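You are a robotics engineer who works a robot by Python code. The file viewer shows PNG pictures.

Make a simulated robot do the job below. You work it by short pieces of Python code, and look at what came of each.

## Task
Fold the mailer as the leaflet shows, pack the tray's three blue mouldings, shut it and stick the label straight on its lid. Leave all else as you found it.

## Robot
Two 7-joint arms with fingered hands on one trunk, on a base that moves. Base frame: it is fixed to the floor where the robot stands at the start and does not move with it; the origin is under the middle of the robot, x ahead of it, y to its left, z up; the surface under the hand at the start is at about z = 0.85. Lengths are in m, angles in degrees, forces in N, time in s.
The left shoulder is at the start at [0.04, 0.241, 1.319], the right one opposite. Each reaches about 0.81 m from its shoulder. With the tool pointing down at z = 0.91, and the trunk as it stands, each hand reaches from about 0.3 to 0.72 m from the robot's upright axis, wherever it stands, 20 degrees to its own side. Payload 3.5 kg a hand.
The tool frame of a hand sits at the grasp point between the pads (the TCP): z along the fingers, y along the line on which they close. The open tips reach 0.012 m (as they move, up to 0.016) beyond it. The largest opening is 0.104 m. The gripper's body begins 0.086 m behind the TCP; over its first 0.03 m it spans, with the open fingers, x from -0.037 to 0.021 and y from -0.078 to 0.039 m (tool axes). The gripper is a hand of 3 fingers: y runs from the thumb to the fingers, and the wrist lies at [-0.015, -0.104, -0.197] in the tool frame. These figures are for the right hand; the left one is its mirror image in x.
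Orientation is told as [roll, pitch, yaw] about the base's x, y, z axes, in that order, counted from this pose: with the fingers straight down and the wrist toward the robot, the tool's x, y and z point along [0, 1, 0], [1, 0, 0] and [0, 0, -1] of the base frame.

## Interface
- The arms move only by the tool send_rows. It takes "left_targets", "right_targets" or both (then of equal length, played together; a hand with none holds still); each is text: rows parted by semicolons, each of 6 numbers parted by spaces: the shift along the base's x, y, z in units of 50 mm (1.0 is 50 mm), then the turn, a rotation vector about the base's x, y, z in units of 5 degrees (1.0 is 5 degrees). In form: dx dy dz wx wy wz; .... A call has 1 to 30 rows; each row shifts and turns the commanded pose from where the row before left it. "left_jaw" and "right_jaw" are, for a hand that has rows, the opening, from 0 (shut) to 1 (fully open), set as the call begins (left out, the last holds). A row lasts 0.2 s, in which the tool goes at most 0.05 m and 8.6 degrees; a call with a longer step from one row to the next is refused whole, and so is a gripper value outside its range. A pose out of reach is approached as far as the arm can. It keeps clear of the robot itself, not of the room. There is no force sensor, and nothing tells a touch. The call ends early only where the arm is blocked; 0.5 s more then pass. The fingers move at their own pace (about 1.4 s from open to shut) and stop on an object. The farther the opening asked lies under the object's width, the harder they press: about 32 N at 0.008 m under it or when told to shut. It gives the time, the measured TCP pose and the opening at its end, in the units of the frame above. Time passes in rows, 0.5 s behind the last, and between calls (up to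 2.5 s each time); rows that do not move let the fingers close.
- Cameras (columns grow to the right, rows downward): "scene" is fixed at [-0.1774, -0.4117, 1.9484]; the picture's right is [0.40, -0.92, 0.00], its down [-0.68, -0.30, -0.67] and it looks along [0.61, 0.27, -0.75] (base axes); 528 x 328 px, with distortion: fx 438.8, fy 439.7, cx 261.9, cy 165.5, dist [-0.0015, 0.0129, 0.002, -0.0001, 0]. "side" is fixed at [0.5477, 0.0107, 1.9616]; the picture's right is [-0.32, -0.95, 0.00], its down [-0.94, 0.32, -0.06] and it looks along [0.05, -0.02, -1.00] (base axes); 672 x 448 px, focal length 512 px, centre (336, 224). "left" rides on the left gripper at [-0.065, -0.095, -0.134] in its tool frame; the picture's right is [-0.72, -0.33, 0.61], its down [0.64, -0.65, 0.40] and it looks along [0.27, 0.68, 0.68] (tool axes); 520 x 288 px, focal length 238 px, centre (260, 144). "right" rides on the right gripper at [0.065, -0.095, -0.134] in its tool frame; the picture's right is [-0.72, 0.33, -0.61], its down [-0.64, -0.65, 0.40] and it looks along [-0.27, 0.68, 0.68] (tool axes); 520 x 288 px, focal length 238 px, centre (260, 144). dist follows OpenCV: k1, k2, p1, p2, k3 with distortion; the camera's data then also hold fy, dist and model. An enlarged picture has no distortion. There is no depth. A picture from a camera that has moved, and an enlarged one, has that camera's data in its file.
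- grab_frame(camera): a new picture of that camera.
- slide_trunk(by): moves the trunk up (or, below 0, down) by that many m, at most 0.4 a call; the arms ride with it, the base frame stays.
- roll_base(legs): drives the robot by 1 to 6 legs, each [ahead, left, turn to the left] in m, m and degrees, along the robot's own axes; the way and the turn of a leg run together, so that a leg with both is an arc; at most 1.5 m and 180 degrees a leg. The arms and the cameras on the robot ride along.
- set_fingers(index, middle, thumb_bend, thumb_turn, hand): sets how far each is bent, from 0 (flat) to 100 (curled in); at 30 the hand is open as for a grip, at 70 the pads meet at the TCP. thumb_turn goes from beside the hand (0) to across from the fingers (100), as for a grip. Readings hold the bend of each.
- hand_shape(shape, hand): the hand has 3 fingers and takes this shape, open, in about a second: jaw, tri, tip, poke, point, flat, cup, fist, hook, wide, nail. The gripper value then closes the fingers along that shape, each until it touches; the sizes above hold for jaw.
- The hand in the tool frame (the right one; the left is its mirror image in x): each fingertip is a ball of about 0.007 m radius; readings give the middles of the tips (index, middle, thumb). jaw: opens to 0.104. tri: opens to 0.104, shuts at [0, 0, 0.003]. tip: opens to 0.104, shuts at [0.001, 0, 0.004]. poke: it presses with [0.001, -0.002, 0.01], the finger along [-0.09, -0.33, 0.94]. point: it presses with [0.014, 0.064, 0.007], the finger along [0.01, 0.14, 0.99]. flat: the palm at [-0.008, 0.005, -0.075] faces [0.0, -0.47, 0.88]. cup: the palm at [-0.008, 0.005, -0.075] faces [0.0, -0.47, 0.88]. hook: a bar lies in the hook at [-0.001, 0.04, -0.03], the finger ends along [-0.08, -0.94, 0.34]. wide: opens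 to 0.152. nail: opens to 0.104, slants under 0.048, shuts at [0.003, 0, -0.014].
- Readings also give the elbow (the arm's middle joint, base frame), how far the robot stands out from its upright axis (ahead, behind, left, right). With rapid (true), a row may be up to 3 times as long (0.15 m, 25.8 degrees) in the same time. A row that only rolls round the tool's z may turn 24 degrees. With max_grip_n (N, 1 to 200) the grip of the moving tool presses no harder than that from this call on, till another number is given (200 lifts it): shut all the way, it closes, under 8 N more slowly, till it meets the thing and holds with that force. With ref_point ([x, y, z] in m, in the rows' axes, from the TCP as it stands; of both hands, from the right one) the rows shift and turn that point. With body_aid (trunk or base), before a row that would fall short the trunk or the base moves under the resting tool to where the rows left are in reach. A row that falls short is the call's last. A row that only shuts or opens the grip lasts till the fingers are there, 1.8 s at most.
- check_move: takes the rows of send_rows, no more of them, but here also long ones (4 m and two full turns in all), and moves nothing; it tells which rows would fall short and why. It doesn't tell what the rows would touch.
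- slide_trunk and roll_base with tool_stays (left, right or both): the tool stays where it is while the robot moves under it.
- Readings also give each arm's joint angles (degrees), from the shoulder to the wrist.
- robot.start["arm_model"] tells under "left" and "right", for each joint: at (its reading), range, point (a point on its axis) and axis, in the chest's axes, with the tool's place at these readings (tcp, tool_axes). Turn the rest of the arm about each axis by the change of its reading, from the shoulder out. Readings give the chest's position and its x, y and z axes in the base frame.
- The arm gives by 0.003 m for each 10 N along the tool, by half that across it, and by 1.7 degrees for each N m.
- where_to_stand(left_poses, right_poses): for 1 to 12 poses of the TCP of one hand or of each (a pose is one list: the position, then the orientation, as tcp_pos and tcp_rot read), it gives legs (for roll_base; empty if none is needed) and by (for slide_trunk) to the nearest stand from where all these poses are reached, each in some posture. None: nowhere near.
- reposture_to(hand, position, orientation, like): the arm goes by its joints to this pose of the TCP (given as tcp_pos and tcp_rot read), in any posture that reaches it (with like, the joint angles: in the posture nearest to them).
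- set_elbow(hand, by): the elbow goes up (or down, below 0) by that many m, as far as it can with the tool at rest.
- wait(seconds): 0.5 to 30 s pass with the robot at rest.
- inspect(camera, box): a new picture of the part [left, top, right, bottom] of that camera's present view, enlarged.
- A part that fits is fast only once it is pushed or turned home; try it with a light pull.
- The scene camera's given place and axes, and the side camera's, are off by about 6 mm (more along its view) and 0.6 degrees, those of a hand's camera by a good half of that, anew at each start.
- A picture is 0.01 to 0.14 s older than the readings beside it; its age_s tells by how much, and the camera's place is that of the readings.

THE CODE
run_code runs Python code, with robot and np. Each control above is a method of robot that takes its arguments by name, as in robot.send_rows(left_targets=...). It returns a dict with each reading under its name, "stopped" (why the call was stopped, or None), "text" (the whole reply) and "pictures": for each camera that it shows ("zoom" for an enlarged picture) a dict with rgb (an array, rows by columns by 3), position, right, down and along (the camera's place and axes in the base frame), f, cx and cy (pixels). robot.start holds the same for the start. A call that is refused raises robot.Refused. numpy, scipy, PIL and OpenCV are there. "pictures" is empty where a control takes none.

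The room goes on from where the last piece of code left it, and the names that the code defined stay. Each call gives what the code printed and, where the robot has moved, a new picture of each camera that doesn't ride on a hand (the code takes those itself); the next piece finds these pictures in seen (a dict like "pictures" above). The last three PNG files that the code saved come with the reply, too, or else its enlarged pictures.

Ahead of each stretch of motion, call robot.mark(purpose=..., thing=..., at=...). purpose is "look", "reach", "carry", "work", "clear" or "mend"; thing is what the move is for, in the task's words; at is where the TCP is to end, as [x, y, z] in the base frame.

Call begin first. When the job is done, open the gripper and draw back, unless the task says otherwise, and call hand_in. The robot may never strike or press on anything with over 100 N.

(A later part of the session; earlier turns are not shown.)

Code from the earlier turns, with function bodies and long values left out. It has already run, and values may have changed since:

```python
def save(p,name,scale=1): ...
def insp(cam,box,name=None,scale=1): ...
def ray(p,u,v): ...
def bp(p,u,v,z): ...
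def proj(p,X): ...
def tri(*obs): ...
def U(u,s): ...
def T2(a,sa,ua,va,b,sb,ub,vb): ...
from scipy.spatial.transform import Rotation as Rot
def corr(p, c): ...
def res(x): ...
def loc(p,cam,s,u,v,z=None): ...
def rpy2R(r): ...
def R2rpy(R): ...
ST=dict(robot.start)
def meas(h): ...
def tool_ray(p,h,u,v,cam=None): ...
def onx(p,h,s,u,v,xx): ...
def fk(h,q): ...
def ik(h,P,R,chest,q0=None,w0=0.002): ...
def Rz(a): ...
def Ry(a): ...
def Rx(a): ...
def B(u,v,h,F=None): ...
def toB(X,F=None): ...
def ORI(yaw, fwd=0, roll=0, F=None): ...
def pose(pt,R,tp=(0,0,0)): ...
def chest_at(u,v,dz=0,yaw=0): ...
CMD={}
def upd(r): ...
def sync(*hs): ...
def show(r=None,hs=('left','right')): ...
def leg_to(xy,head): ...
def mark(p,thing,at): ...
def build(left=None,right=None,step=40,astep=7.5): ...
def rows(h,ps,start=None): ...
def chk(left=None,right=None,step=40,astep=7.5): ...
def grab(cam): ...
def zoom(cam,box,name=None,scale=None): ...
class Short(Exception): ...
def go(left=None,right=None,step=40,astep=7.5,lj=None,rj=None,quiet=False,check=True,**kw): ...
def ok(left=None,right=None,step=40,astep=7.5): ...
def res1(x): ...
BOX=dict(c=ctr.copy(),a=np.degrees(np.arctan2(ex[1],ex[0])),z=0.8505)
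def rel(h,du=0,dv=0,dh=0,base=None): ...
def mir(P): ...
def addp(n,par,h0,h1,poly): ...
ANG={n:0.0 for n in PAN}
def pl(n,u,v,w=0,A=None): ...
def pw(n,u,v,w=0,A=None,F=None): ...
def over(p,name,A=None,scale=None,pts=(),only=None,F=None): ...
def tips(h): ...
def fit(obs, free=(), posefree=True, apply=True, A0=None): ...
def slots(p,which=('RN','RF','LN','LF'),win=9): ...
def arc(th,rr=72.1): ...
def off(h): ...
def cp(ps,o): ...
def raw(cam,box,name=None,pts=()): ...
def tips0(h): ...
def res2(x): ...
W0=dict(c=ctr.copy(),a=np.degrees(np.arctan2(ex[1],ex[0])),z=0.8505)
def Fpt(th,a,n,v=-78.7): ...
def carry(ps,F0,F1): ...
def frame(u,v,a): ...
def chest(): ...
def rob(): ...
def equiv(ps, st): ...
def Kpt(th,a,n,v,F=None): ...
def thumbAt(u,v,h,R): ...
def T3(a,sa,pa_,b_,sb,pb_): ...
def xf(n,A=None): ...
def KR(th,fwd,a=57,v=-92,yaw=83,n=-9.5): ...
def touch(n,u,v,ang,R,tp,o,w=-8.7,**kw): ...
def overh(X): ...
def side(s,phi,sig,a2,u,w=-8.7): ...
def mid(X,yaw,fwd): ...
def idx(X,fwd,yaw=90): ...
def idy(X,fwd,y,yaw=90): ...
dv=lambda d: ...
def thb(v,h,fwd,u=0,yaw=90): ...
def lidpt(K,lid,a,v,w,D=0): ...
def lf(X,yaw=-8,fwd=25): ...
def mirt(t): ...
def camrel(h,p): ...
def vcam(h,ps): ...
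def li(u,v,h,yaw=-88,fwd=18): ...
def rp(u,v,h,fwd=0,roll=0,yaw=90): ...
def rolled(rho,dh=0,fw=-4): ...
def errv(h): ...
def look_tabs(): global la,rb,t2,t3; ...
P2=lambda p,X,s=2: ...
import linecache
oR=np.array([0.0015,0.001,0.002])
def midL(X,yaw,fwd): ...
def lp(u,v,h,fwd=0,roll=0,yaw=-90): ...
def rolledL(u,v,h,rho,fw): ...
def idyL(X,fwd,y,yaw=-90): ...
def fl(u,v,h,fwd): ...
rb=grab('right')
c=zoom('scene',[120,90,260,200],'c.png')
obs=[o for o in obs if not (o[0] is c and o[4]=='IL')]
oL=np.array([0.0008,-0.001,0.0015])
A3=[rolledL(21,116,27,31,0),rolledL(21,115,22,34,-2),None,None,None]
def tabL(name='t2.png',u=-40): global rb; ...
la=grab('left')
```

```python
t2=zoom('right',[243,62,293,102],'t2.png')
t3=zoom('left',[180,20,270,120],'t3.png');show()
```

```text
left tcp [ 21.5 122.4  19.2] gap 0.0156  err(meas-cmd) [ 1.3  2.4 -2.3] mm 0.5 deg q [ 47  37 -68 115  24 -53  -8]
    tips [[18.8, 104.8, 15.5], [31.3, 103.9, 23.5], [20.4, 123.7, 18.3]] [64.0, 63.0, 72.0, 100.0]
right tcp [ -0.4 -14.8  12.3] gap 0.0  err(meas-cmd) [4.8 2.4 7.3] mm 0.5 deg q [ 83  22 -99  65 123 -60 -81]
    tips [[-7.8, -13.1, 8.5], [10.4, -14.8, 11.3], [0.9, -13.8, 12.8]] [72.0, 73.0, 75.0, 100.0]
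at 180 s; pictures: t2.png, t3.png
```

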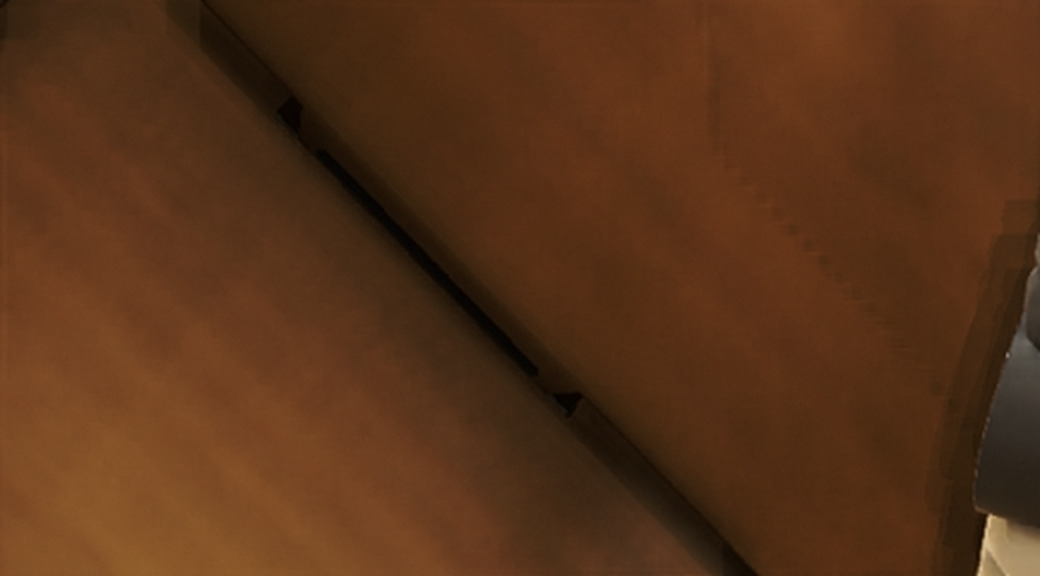

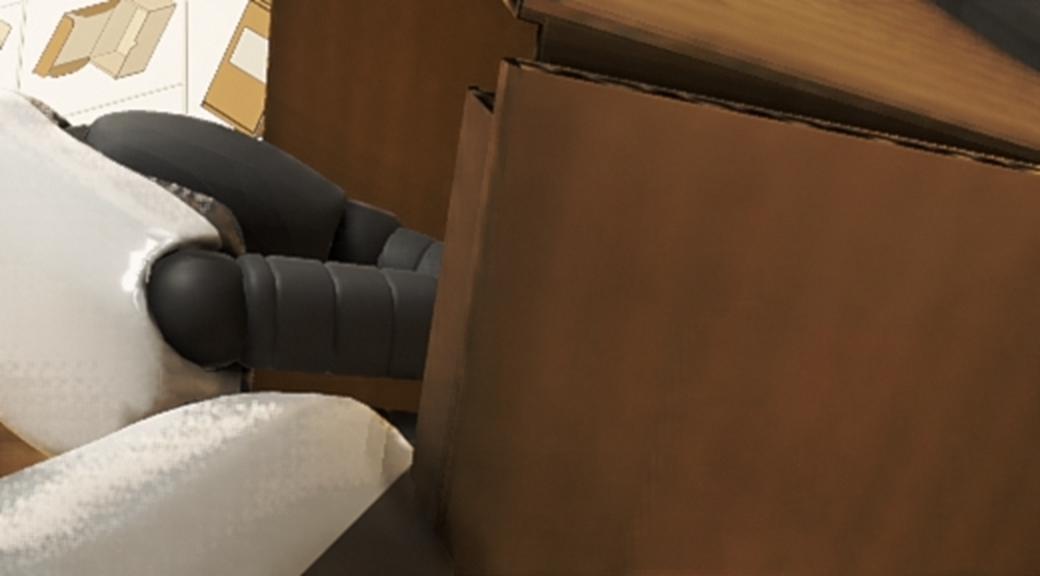

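```python
go([rolledL(21,119,15,36,0),None],None,step=12,lj=0.09,check=False)
mark('clear','mailer left wall',B(21,117,26))
go([rolledL(21,118,22,33,1),rolledL(19,117,28,28,1)],None,step=12,lj=0.26,check=False)
t2=zoom('right',[243,62,293,102],'t2.png')
rb=grab('right');save(rb,'r.png',2)
la=grab('left');save(la,'l.png',2)
```

```text
left tcp [ 20.6 121.5  19.2] gap 0.0136  err(meas-cmd) [0.5 1.5 5.7] mm 1.0 deg q [ 46  36 -68 115  19 -56  -7]
    tips [[17.9, 104.2, 14.5], [31.0, 103.4, 23.8], [20.3, 123.1, 18.6]] [63.0, 62.0, 72.0, 100.0]
left tcp [ 17.1 117.8  26.3] gap 0.0302  err(meas-cmd) [-1.  -0.1 -0.2] mm 0.4 deg q [ 50  36 -67 114  30 -57  -9]
    tips [[14.1, 96.2, 20.6], [29.3, 96.7, 28.1], [18.4, 139.9, 25.0]] [60.0, 59.0, 58.0, 100.0]
at 182 s; pictures: scene, side, t2.png, r.png, l.png
```

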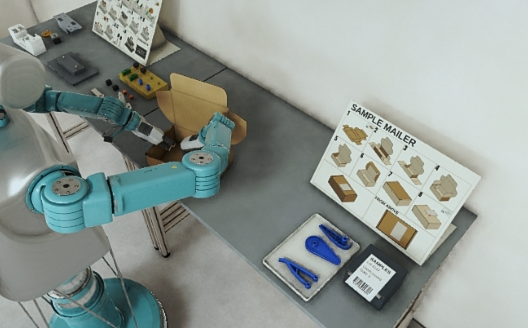

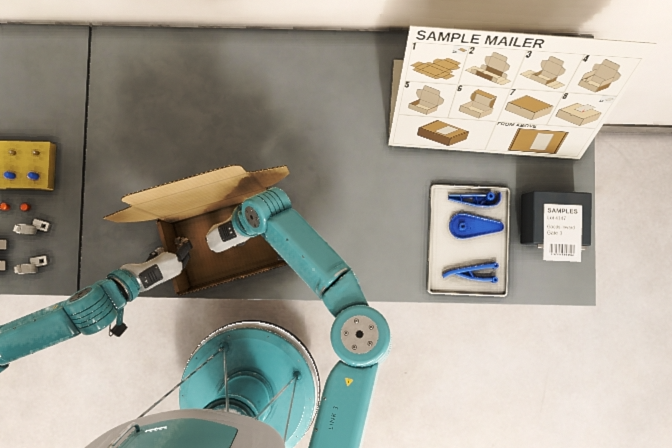

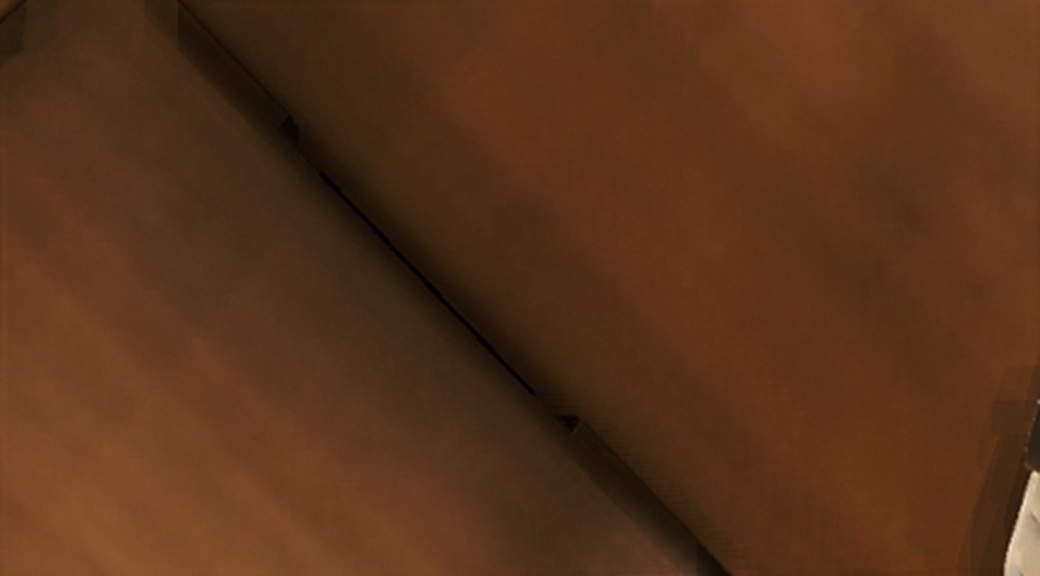

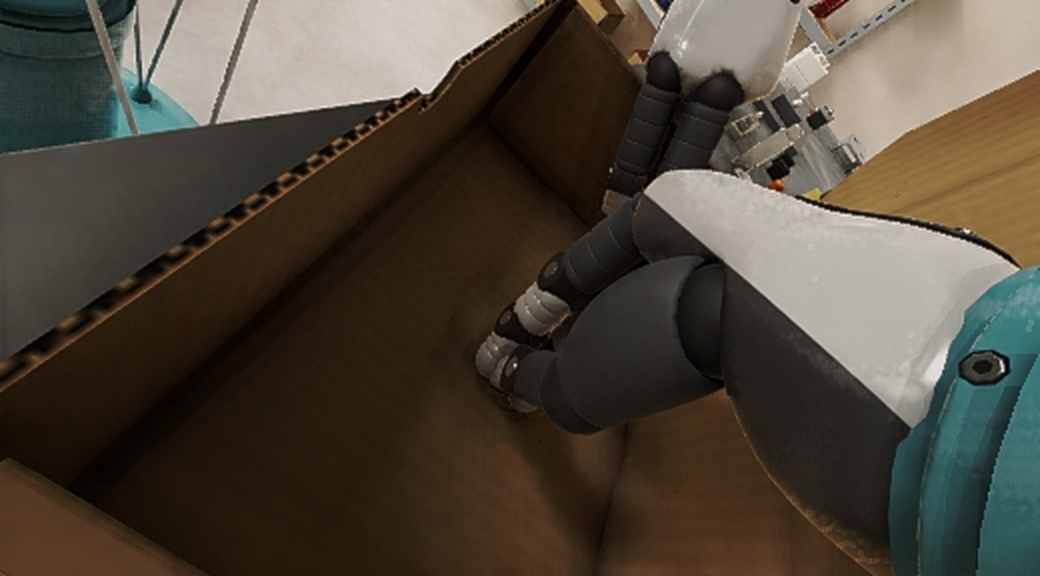

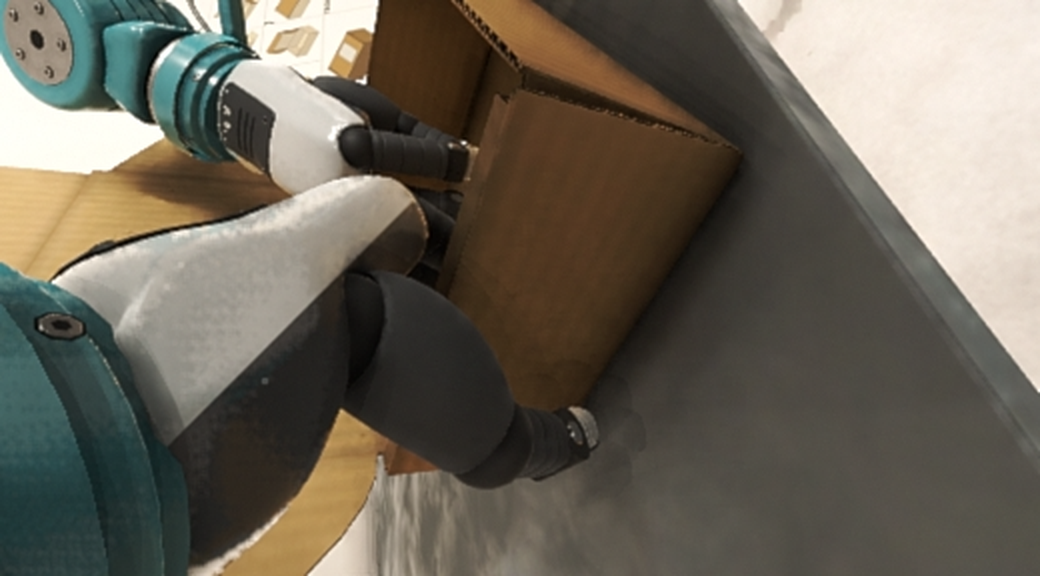

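```python
z0=zoom('side',[95,160,305,310],'z0.png')
c=zoom('scene',[130,60,270,200],'c.png')
def axesR(y,z):
    y=np.array(y,float);z=np.array(z,float);y/=np.linalg.norm(y);z-=y*(y@z);z/=np.linalg.norm(z)
    return Rz(BOX['a'])@np.column_stack([np.cross(y,z),y,z])
def forkR(s,psi=29.4,tau=28):
    p,t=np.radians(psi),np.radians(tau)
    return axesR([np.cos(p),-s*np.sin(p),0],[-np.sin(p)*np.cos(t),-s*np.cos(p)*np.cos(t),-np.sin(t)])
TF=(0,-0.029,0.003)
def fk(s,u,v,h=140,**k): return cp(pose(B(u,s*v,h),forkR(s,**k),TF),oL if s>0 else oR)
oL=np.array([0,-0.001,0.0015])
Ap=[rolledL(-12,119,98,28,3),fk(1,0,205,138,psi=50,tau=55),fk(1,60,218,140,psi=35,tau=35),fk(1,100,195,140),fk(1,97,160,140)]
Fo=[fk(1,*a) for a in((59,159),(43,154.5),(35,145),(35,130),(36,115),(37,101),(37,85.5))]
Bk=[fk(1,42,120),fk(1,50,175)]
print(ok(Ap+Fo+Bk))
for p_ in Ap+Fo[::3]:
    q,e,el=ik('left',*p_,chest(),ST['left_joint angles']);print(np.round(q),round(e,4),'wrist',np.round(toB(p_[0]+p_[1]@np.array([.015,-.104,-.197]))),'cam',np.round(toB(vcam('left',p_)['position'])),'elbow',np.round(toB(el)))
```

```text
['every row is in reach']
Traceback (most recent call last):
  File "code128", line 17, in <module>
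    q,e,el=ik('left',*p_,chest(),ST['left_joint angles']);print(np.round(q),round(e,4),'wrist',np.round(toB(p_[0]+p_[1]@np.array([.015,-.104,-.197]))),'cam',np.round(toB(vcam('left',p_)['position'])),'elbow',np.round(toB(el)))
           ~~^^^^^^^^^^^^^^^^^^^^^^^^^^^^^^^^^^^^^^^^^^^^
  File "code13", line 17, in ik
    s=least_squares(f,q0,bounds=(rg[:,0]+2,rg[:,1]-2));e=np.linalg.norm(s.fun[:6])
  File "code13", line 16, in f
    p,r,_=fk(h,q);return np.r_[(p-P)*1000,np.degrees(Rot.from_matrix(r@R.T).as_rotvec())*2,(q-q0)*w0]
          ~~^^^^^
TypeError: fk() missing 1 required positional argument: 'v'
at 182 s; pictures: scene, side, z0.png, c.png
```

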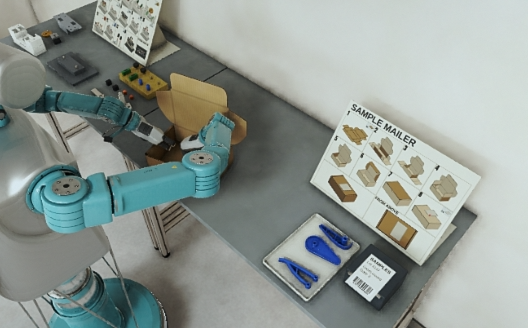

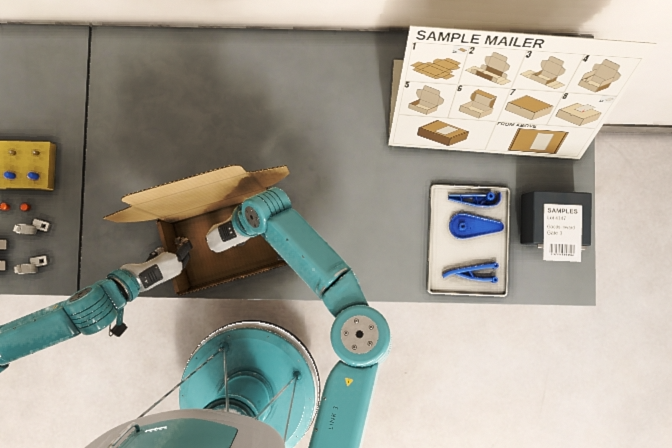

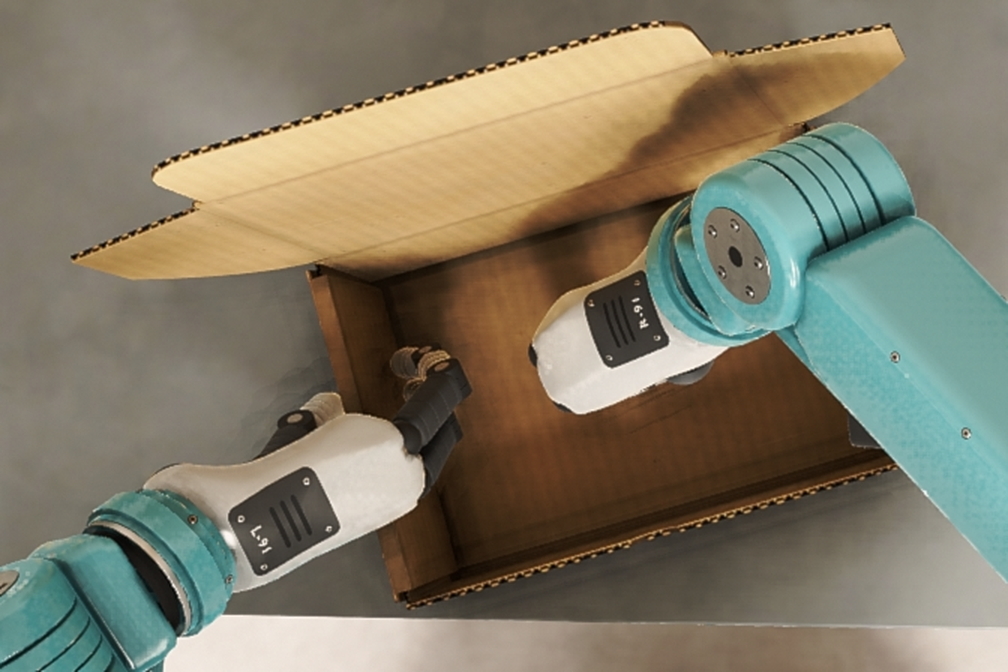

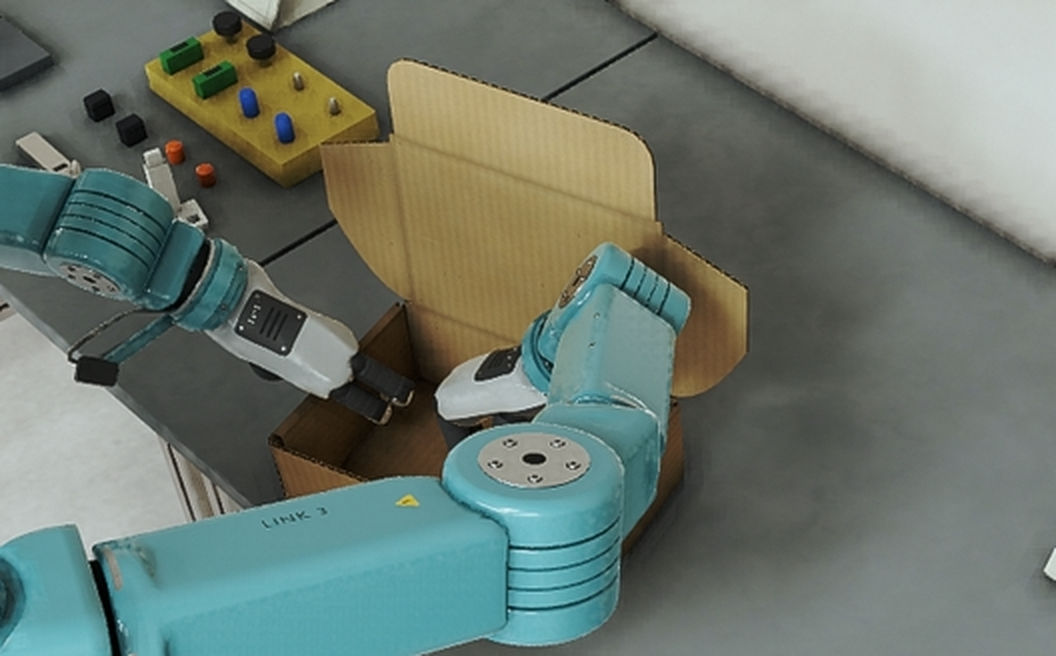

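```python
import ast
src=''.join(linecache.cache['code13'][2]);tree=ast.parse(src)
for n_ in tree.body:
    if isinstance(n_,ast.FunctionDef) and n_.name=='fk': exec(ast.get_source_segment(src,n_));print(ast.get_source_segment(src,n_))
def fork(s,u,v,h=140,**k): return cp(pose(B(u,s*v,h),forkR(s,**k),TF),oL if s>0 else oR)
obs=[(z0,1.5,308,272,'OL',77.5,190.8,0),(z0,1.5,397,601,'OL',-77.5,190.8,0),(z0,1.5,408,607,'F',-148.6,114.7,0),(z0,1.5,71,258,'DL',269,170,0),(z0,1.5,194,203,'lid',298,106.8,0),(z0,1.5,805,122,'K',149,-114.7,0),(z0,1.5,889,25,'DR',269,-170,0),(z0,1.5,726,53,'lid',298,-106.8,0),(z0,1.5,382,289,'IL',70.7,267.7,-1.2),
(c,2,321,145,'DL',269,170,0),(c,2,748,288,'DR',269,-170,0),(c,2,270,438,'F',-148.6,114.7,0),(la,2,744,157,'OL',-77.5,117.6,-1.2),(la,2,512,91,'OL',-77.5,190.8,0),(la,2,388,474,'OL',77.5,190.8,-1.2)]
ANG.update(OL=88,SL=88,IL=96)
fit(obs,('F','K','lid','OL','DL','DR'))
print('flap tip',np.round(toB(pw('DL',76.5+72.5+66,106.8+52,-1.2)),1),'hinge',np.round(toB(pw('DL',76.5+72.5+66,106.8,0)),1));show()
Ap=[rolledL(-12,121,98,28,3),fork(1,0,205,138,psi=50,tau=55),fork(1,60,218,140,psi=35,tau=35),fork(1,100,195,140),fork(1,95,160,140)]
Fo=[fork(1,*a) for a in((59,159),(43,154.5),(35,145),(35,130),(36,115),(37,101),(37,85.5))]
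for p_ in Ap+Fo[::3]:
    q,e,el=ik('left',*p_,chest(),ST['left_joint angles']);print(np.round(q),round(e,4),'wrist',np.round(toB(p_[0]+p_[1]@np.array([.015,-.104,-.197]))),'cam',np.round(toB(vcam('left',p_)['position'])),'fing',np.round(toB(p_[0]+p_[1]@np.array([.003,.027,.004]))),'elbow',np.round(toB(el)))
```

```text
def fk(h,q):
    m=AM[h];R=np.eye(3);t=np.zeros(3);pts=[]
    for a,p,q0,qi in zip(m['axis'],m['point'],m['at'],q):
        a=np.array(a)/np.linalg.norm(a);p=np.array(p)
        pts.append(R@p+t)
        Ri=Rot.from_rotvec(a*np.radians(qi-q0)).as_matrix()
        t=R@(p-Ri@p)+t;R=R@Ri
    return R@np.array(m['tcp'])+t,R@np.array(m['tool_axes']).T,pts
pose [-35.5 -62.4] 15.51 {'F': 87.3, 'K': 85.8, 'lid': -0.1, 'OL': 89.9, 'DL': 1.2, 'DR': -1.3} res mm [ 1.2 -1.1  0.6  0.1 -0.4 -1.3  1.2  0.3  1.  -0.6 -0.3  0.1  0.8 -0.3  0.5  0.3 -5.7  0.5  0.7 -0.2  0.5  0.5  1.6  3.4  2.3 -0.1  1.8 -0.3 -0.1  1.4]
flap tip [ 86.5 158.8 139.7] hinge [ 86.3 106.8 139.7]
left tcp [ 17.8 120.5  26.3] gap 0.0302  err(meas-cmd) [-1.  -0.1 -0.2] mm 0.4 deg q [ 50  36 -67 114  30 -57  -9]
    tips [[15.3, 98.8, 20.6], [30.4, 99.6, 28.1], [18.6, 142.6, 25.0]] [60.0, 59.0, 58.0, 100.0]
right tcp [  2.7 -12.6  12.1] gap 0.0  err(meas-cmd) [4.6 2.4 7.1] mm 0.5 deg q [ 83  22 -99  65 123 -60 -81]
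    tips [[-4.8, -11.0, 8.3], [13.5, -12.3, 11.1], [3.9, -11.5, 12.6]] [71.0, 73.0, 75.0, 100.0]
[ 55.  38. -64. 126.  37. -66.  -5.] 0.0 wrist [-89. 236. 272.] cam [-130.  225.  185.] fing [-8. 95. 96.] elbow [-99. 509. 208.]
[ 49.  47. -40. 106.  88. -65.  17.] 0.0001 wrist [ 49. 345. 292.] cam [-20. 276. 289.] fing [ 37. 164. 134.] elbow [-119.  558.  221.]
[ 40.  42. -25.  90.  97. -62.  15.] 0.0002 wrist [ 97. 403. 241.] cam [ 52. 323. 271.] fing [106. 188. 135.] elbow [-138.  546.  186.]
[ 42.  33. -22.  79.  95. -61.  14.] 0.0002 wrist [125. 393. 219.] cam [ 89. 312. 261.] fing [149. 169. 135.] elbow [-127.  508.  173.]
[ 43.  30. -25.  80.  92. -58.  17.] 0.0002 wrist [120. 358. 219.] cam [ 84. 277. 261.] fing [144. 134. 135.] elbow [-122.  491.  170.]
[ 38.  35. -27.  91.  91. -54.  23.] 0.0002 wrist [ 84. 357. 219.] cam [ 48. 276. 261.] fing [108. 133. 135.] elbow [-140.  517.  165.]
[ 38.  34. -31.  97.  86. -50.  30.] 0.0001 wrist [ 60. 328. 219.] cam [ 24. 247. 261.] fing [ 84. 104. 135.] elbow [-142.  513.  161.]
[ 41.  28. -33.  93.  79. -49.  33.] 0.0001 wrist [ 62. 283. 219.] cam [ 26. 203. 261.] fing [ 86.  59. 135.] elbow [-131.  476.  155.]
at 182 s; pictures: none, as the robot has not moved
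```

```python
def rotabout(ps,C,axis,deg,dh=0):
    Q=Rot.from_rotvec(Rz(BOX['a'])@np.array(axis,float)*np.radians(deg)).as_matrix();return (C+Q@(ps[0]-C)+np.array([0,0,dh/1000]),Q@ps[1])
Rh=rotabout(CMD['right'],CMD['right'][0]-np.array([0,0,0.004]),(0,1,0),-18,1.0)
Ap=[rolledL(-12,121,98,28,3),fork(1,12,226,138,psi=50,tau=55),fork(1,62,227,140,psi=35,tau=35),fork(1,102,198,140),fork(1,99,160,140)]
Fo=[fork(1,*a) for a in((60,159),(44,154.5),(36,145),(36,130),(37,115),(38,101),(38,86))]
Bk=[fork(1,43,122),fork(1,52,178)]
print(ok(Ap+Fo+Bk,[None,Rh]))
mark('reach','mailer left dust flap',Ap[-1][0])
go(Ap,[None,Rh],step=[30,45,40,35,25],astep=8.5,lj=0.40,check=False)
z0=zoom('side',[70,140,310,310]);over(z0,'z0.png',pts=tips('left'),only=('lid','DL','F','base'))
la=grab('left');over(la,'l.png',pts=tips('left'),only=('lid','DL'))
```

```text
['every row is in reach']
left tcp [125.6 151.  141.5] gap 0.0419  err(meas-cmd) [0.1 1.9 1.6] mm 0.5 deg q [ 48  36 -36  80 101 -51  15]
    tips [[146.1, 132.4, 145.1], [151.0, 138.6, 129.9], [99.0, 162.8, 139.8]] [54.0, 54.0, 53.0, 100.0]
right tcp [  1.9 -11.   16. ] gap 0.0  err(meas-cmd) [ 5.   4.  10.2] mm 0.5 deg q [  83   33 -100   86  110  -40  -77]
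    tips [[-4.0, -9.4, 10.1], [12.5, -10.7, 18.3], [2.9, -10.0, 16.9]] [72.0, 73.0, 75.0, 100.0]
at 187 s; pictures: scene, side, z0.png, l.png
```

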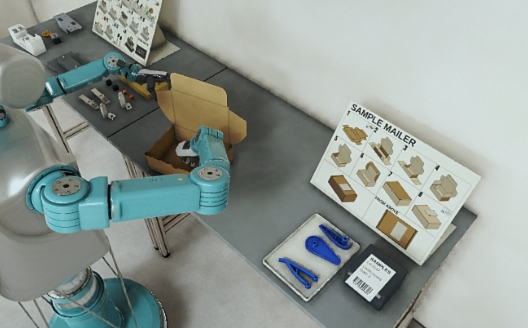

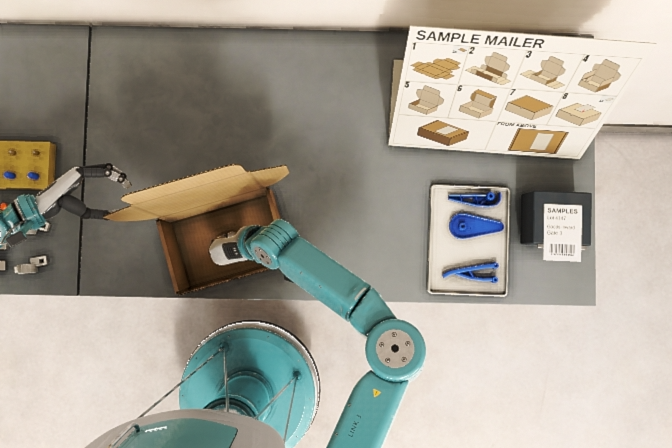

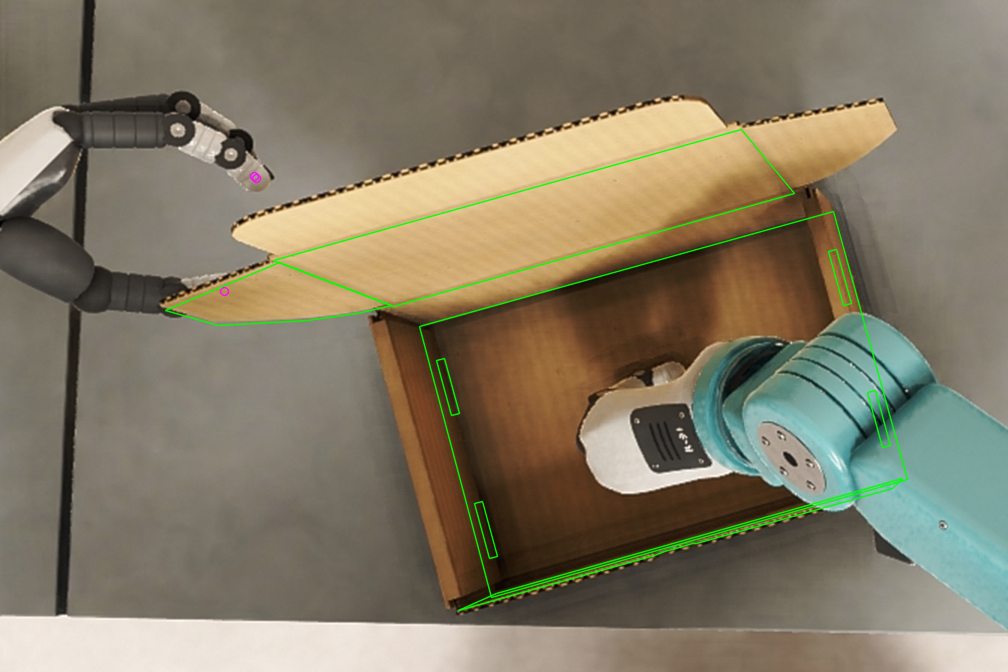

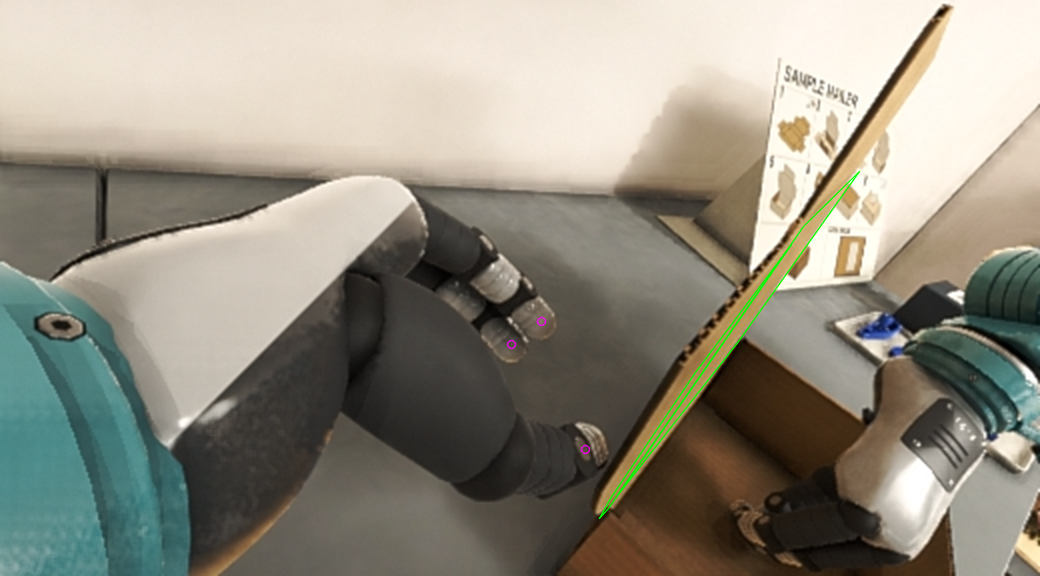

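```python
oL=Rz(BOX['a'])@np.array([0,2.6,1.5])/1000
Fo=[fork(1,*a) for a in((61,159),(45,154.5),(37,145),(37,130),(38,115),(39,101),(39,87))]
mark('work','mailer left dust flap',Fo[-1][0])
go(Fo,None,step=20,check=False);show(None,['right'])
ANG.update(DL=128,K=88,lid=2)
z0=zoom('side',[100,170,240,270]);over(z0,'z0.png',pts=tips('left'),only=('lid','DL','F','base'))
la=grab('left');over(la,'l.png',pts=tips('left'),only=('lid','DL'))
```

```text
left tcp [ 66.4  72.9 139.8] gap 0.0419  err(meas-cmd) [ 0.8  0.4 -0.1] mm 0.4 deg q [ 47  33 -45  93  85 -40  35]
    tips [[87.0, 54.4, 143.4], [91.8, 60.5, 128.1], [39.0, 84.1, 139.5]] [54.0, 54.0, 55.0, 100.0]
right tcp [  2.  -13.9  15.2] gap 0.0  err(meas-cmd) [5.2 1.1 9.4] mm 0.4 deg q [  83   33 -100   86  110  -40  -77]
    tips [[-3.2, -13.1, 11.2], [12.6, -13.6, 17.5], [3.1, -12.9, 16.1]] [72.0, 73.0, 75.0, 100.0]
at 189 s; pictures: scene, side, z0.png, l.png
```

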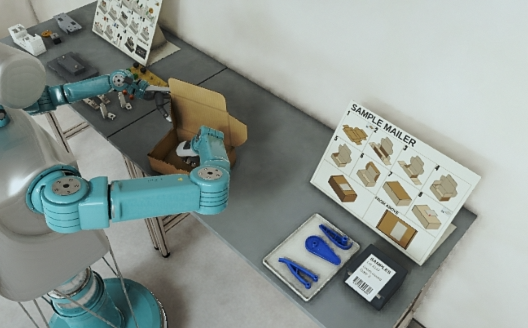

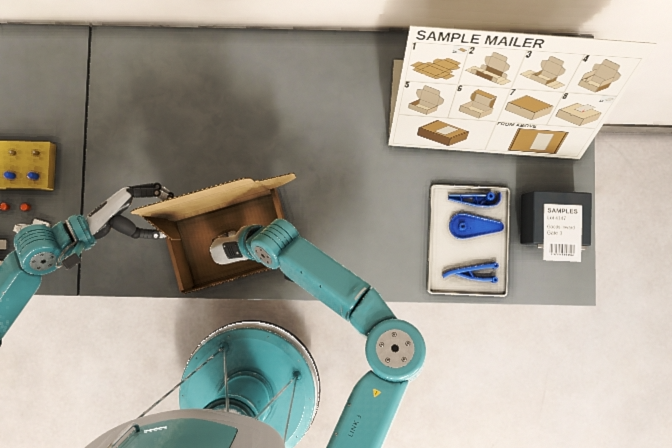

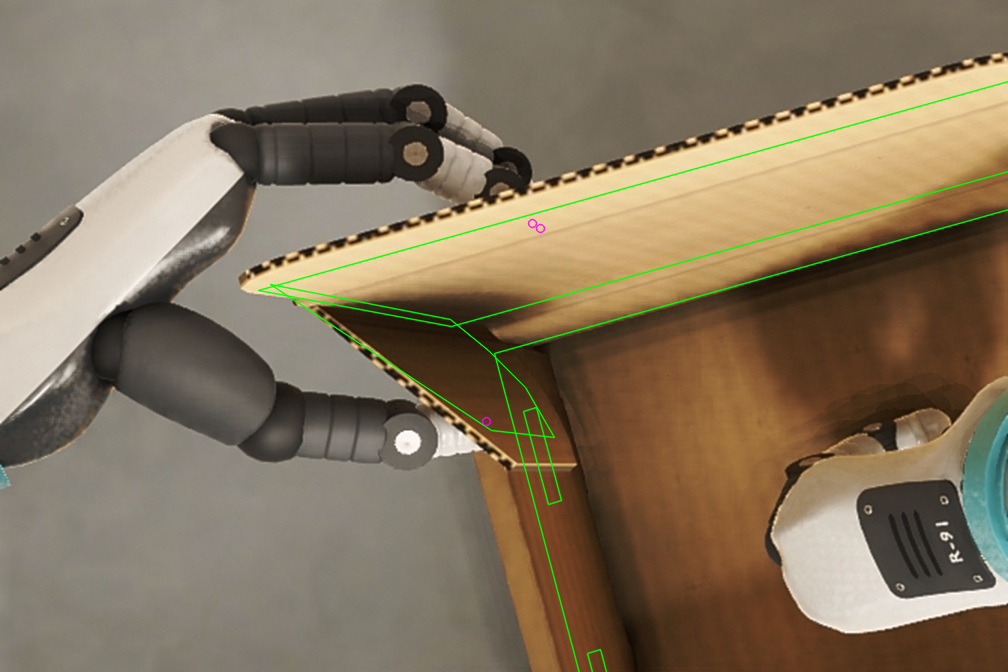

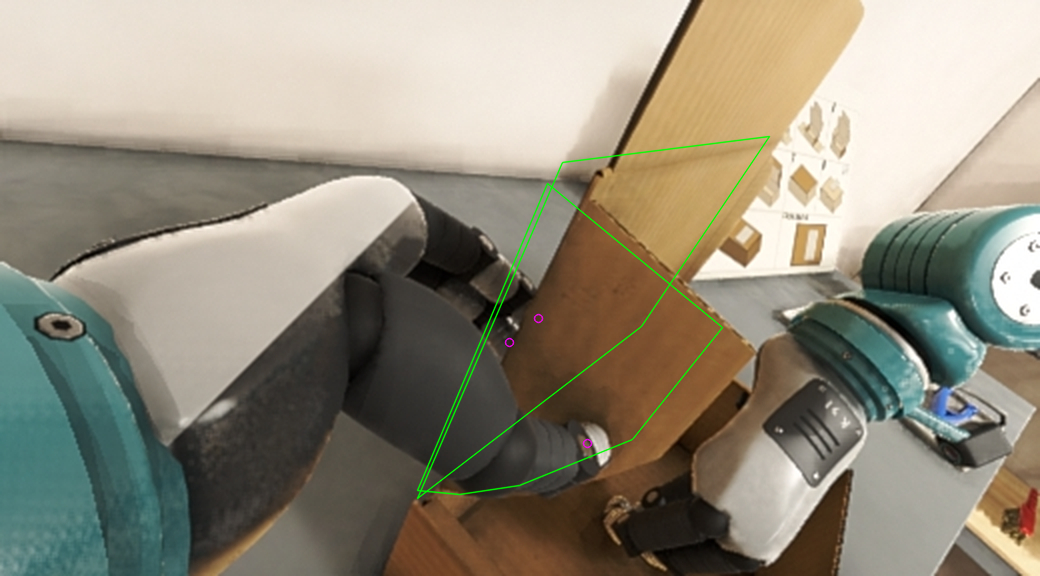

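```python
z1=zoom('side',[95,160,305,310],'z1.png')
obs=[(z0,1.5,512,467,'DL',269,170,0),(z0,1.5,577,466,'DL',213.8,170,0),(la,2,757,349,'DL',269,170,0),(la,2,594,201,'DL',291.3,106.8,-1),(la,2,600,172,'lid',298,106.8,0),(la,2,419,501,'OL',77.5,190.8,0),(z0,1.5,549,346,'IL',70.7,267.7,-1.2),(z0,1.5,240,282,'T',364.5-5,96,0)]
fit(obs,('K','lid','DL'),apply=False)
```

```text
pose [-34.4 -71.9] 14.3 {'K': 90.7, 'lid': 0.9, 'DL': 122.0} res mm [ 1.   0.2 -0.2  0.1  0.   0.5 -0.7 -1.3  0.9 -0.3 -1.  -2.  -3.9  3.2  3.2 -1. ]
at 189 s; pictures: z1.png
```

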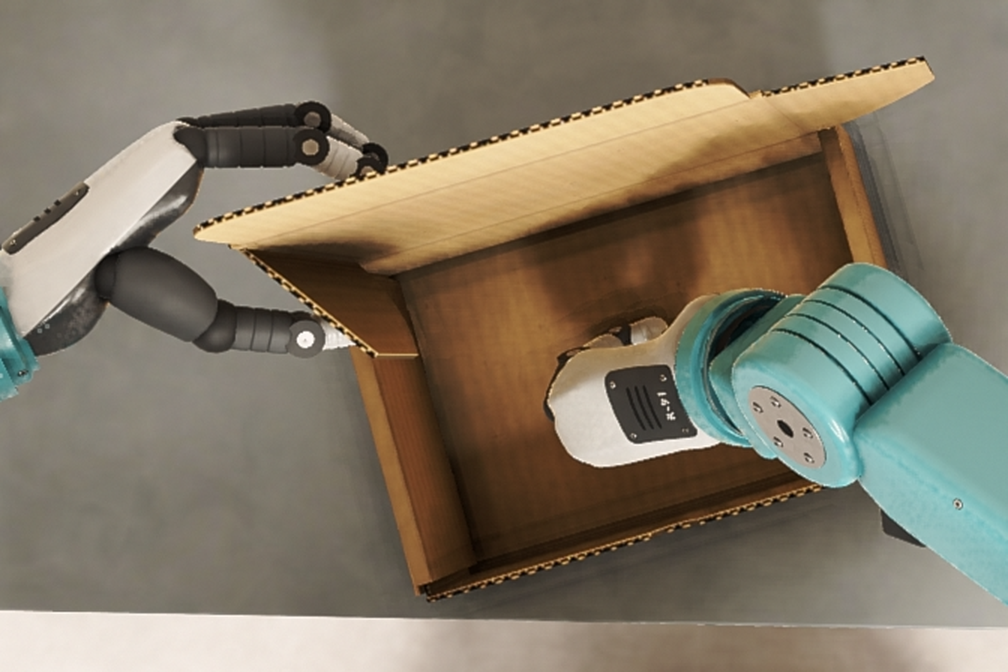

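```python
go([fork(1,39.5,78)],None,step=10,check=False)
z1=zoom('side',[95,160,305,310],'z1.png')
Bk=[fork(1,43,120),fork(1,50,165)]
mark('clear','mailer left dust flap',Bk[-1][0])
go(Bk,None,step=30,check=False)
z0=zoom('side',[95,160,305,310],'z0.png')
la=grab('left');save(la,'l.png',2)
```

```text
left tcp [ 65.6  64.7 138.9] gap 0.0417  err(meas-cmd) [-0.5  1.3 -1. ] mm 0.5 deg q [ 48  32 -45  92  84 -40  36]
    tips [[86.2, 46.2, 142.5], [91.0, 52.3, 127.3], [39.9, 75.8, 138.8]] [54.0, 54.0, 54.0, 100.0]
left tcp [ 76.2 153.  138.6] gap 0.0419  err(meas-cmd) [-0.3  2.5 -1.3] mm 0.5 deg q [ 42  43 -38  94  99 -44  23]
    tips [[98.0, 133.9, 142.1], [101.7, 140.5, 127.0], [50.1, 164.8, 136.5]] [54.0, 54.0, 54.0, 100.0]
at 191 s; pictures: scene, side, z1.png, z0.png, l.png
```

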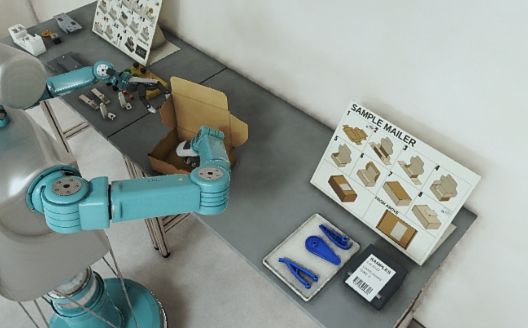

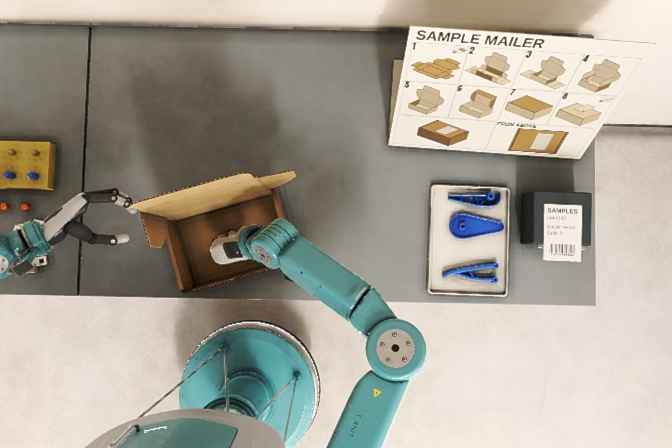

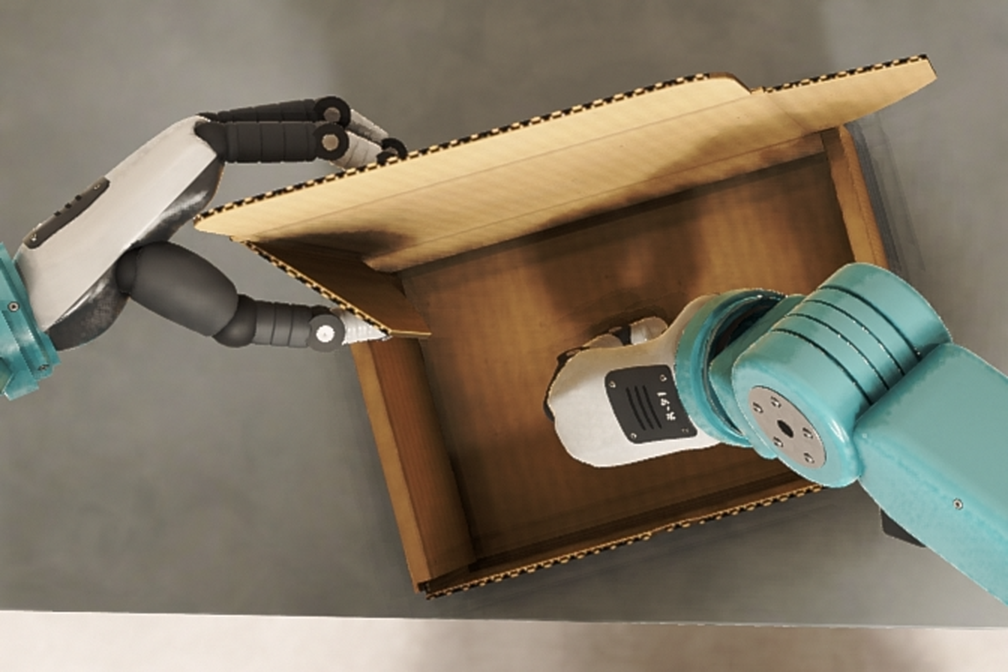

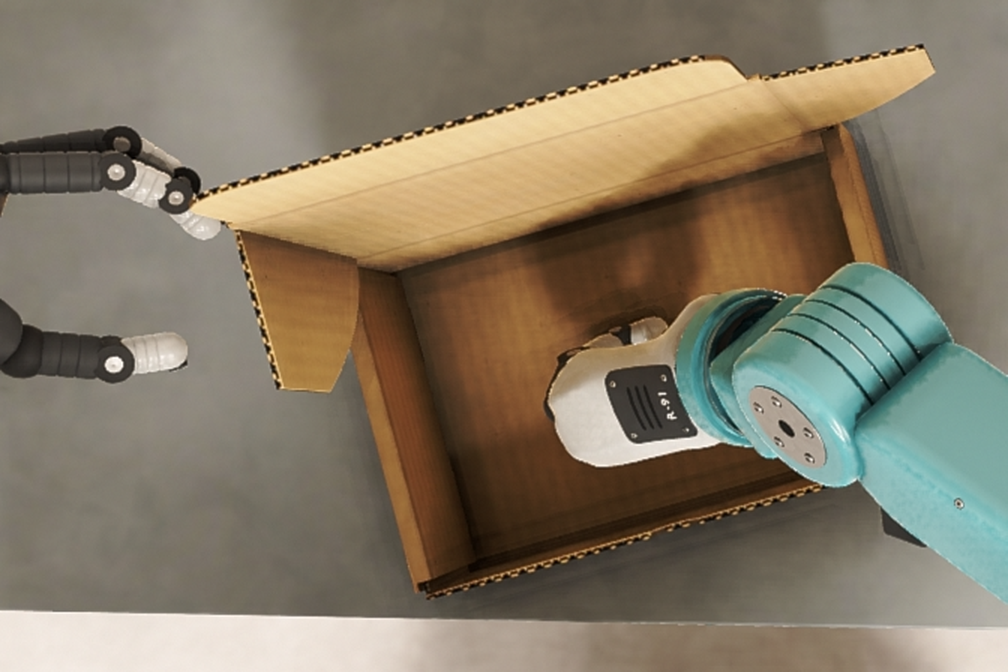

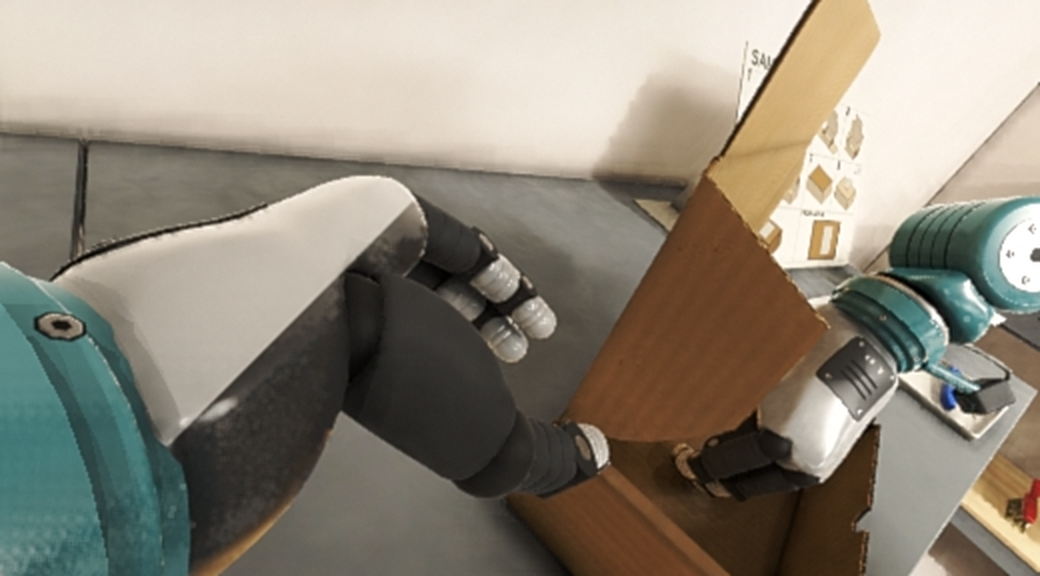

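```python
ta=zoom('side',[415,176,525,302],'ta.png')
tb=zoom('scene',[255,205,370,305],'tb.png')
tc=zoom('side',[505,180,610,275],'tc.png')
```

```text
at 191 s; pictures: ta.png, tb.png, tc.png
```

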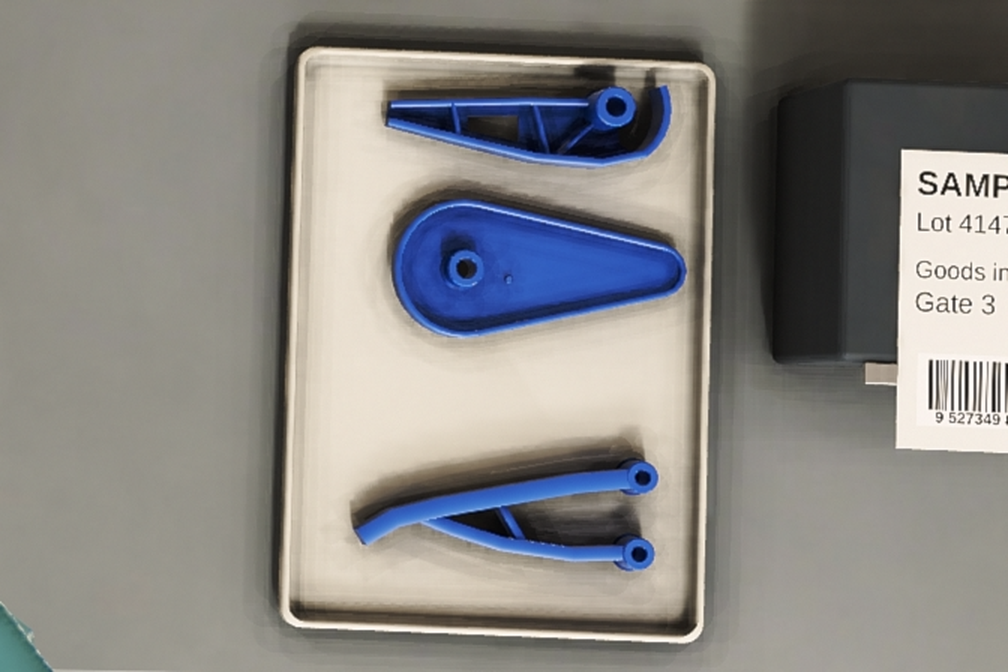

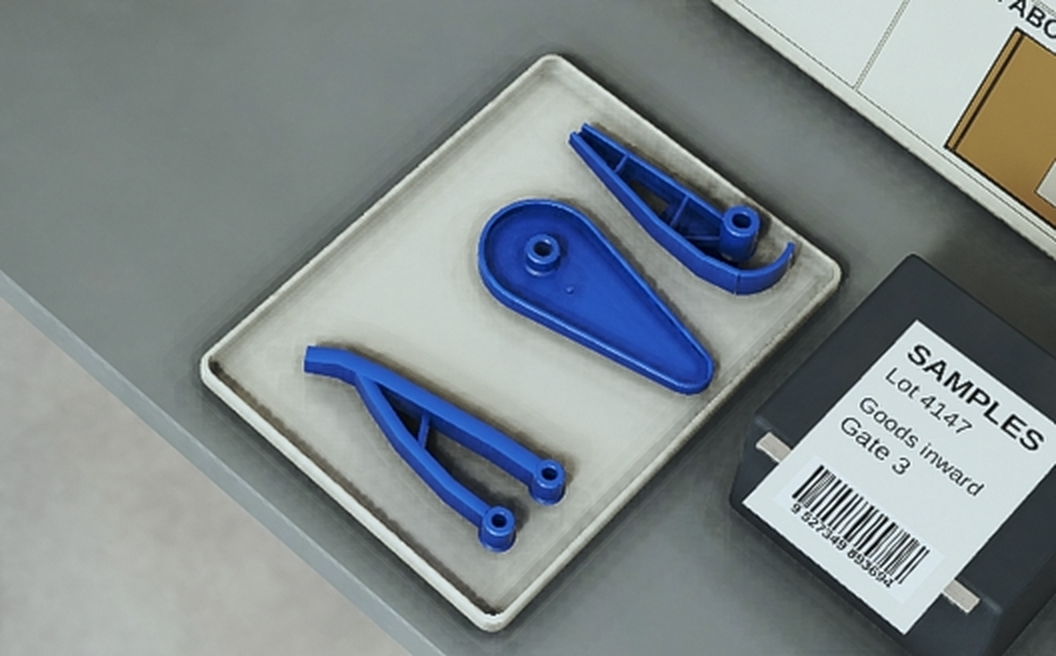

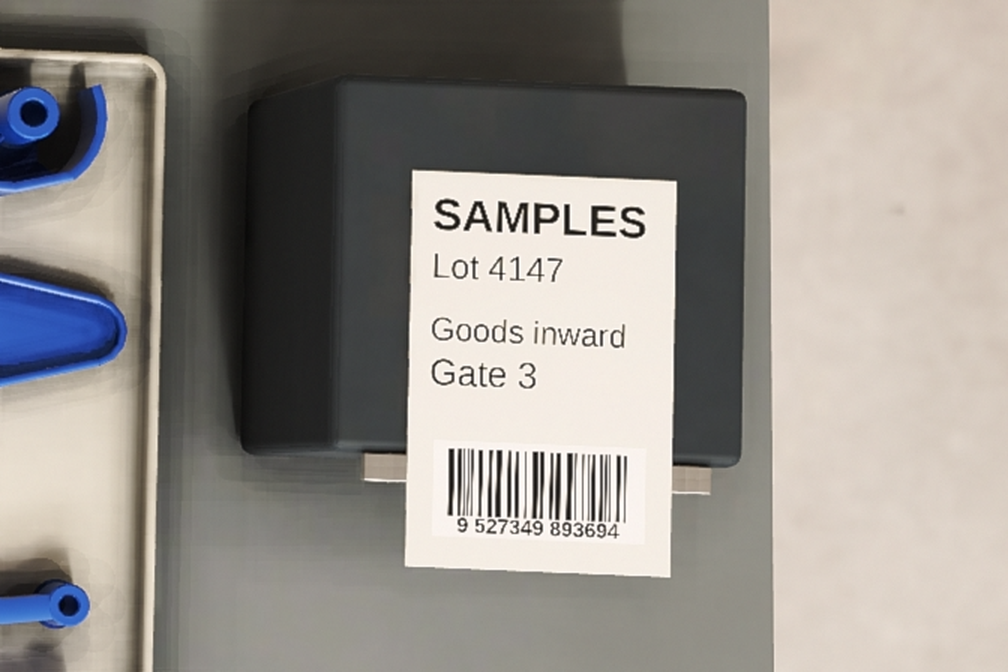

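```python
def TW(a,sa,pa_,b_,sb,pb_):
    X,e=tri((a,U(pa_[0],sa),U(pa_[1],sa)),(b_,U(pb_[0],sb),U(pb_[1],sb)));return np.round(toB(X,W0),1),round(e[0]*2000,1)
for n,a_,b_ in (('lever boss',(617,105),(743,218)),('lever tip far',(391,102),(586,125)),('lever tip near',(390,123),(571,138)),('lever hook end',(663,87),(791,243)),('cover boss',(466,268),(543,246)),('cover pin',(509,280),(571,290)),('cover tip',(686,270),(710,387)),('wish far boss',(643,476),(550,471)),('wish near boss',(639,554),(500,519)),('wish tip',(358,535),(307,355)),
  ('tray FL',(305,50),(552,56)),('tray FR',(711,66),(839,268)),('tray NL',(286,618),(203,360)),('tray NR',(698,636),(495,622))):
    print(n,TW(ta,1.5,a_,tb,2,b_))
td=zoom('scene',[330,235,420,320],'td.png')
te=zoom('side',[490,88,602,163],'te.png')
```

```text
lever boss (array([  60.3, -622.5,   25.6]), 0.2)
lever tip far (array([  63.8, -536.1,    8.5]), 0.4)
lever tip near (array([  54.9, -535.3,    7.3]), 0.9)
lever hook end (array([  68.3, -643.4,   18.5]), 0.3)
cover boss (array([  -4.2, -563.6,   15.5]), 0.2)
cover pin (array([  -8.6, -583.3,    6.3]), 0.4)
cover tip (array([  -5. , -655.6,    4.1]), 0.5)
wish far boss (array([ -88. , -632.7,   16.1]), 0.3)
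wish near boss (array([-118.9, -630.7,   15.9]), 0.2)
wish tip (array([-111.2, -520.1,    8.1]), 0.4)
tray FL (array([  84.8, -501.1,    8.2]), 0.7)
tray FR (array([  77.1, -664.8,   11.4]), 1.3)
tray NL (array([-144.1, -490.1,   10.9]), 0.3)
tray NR (array([-152.3, -655.5,    9.7]), 0.3)
at 191 s; pictures: td.png, te.png
```

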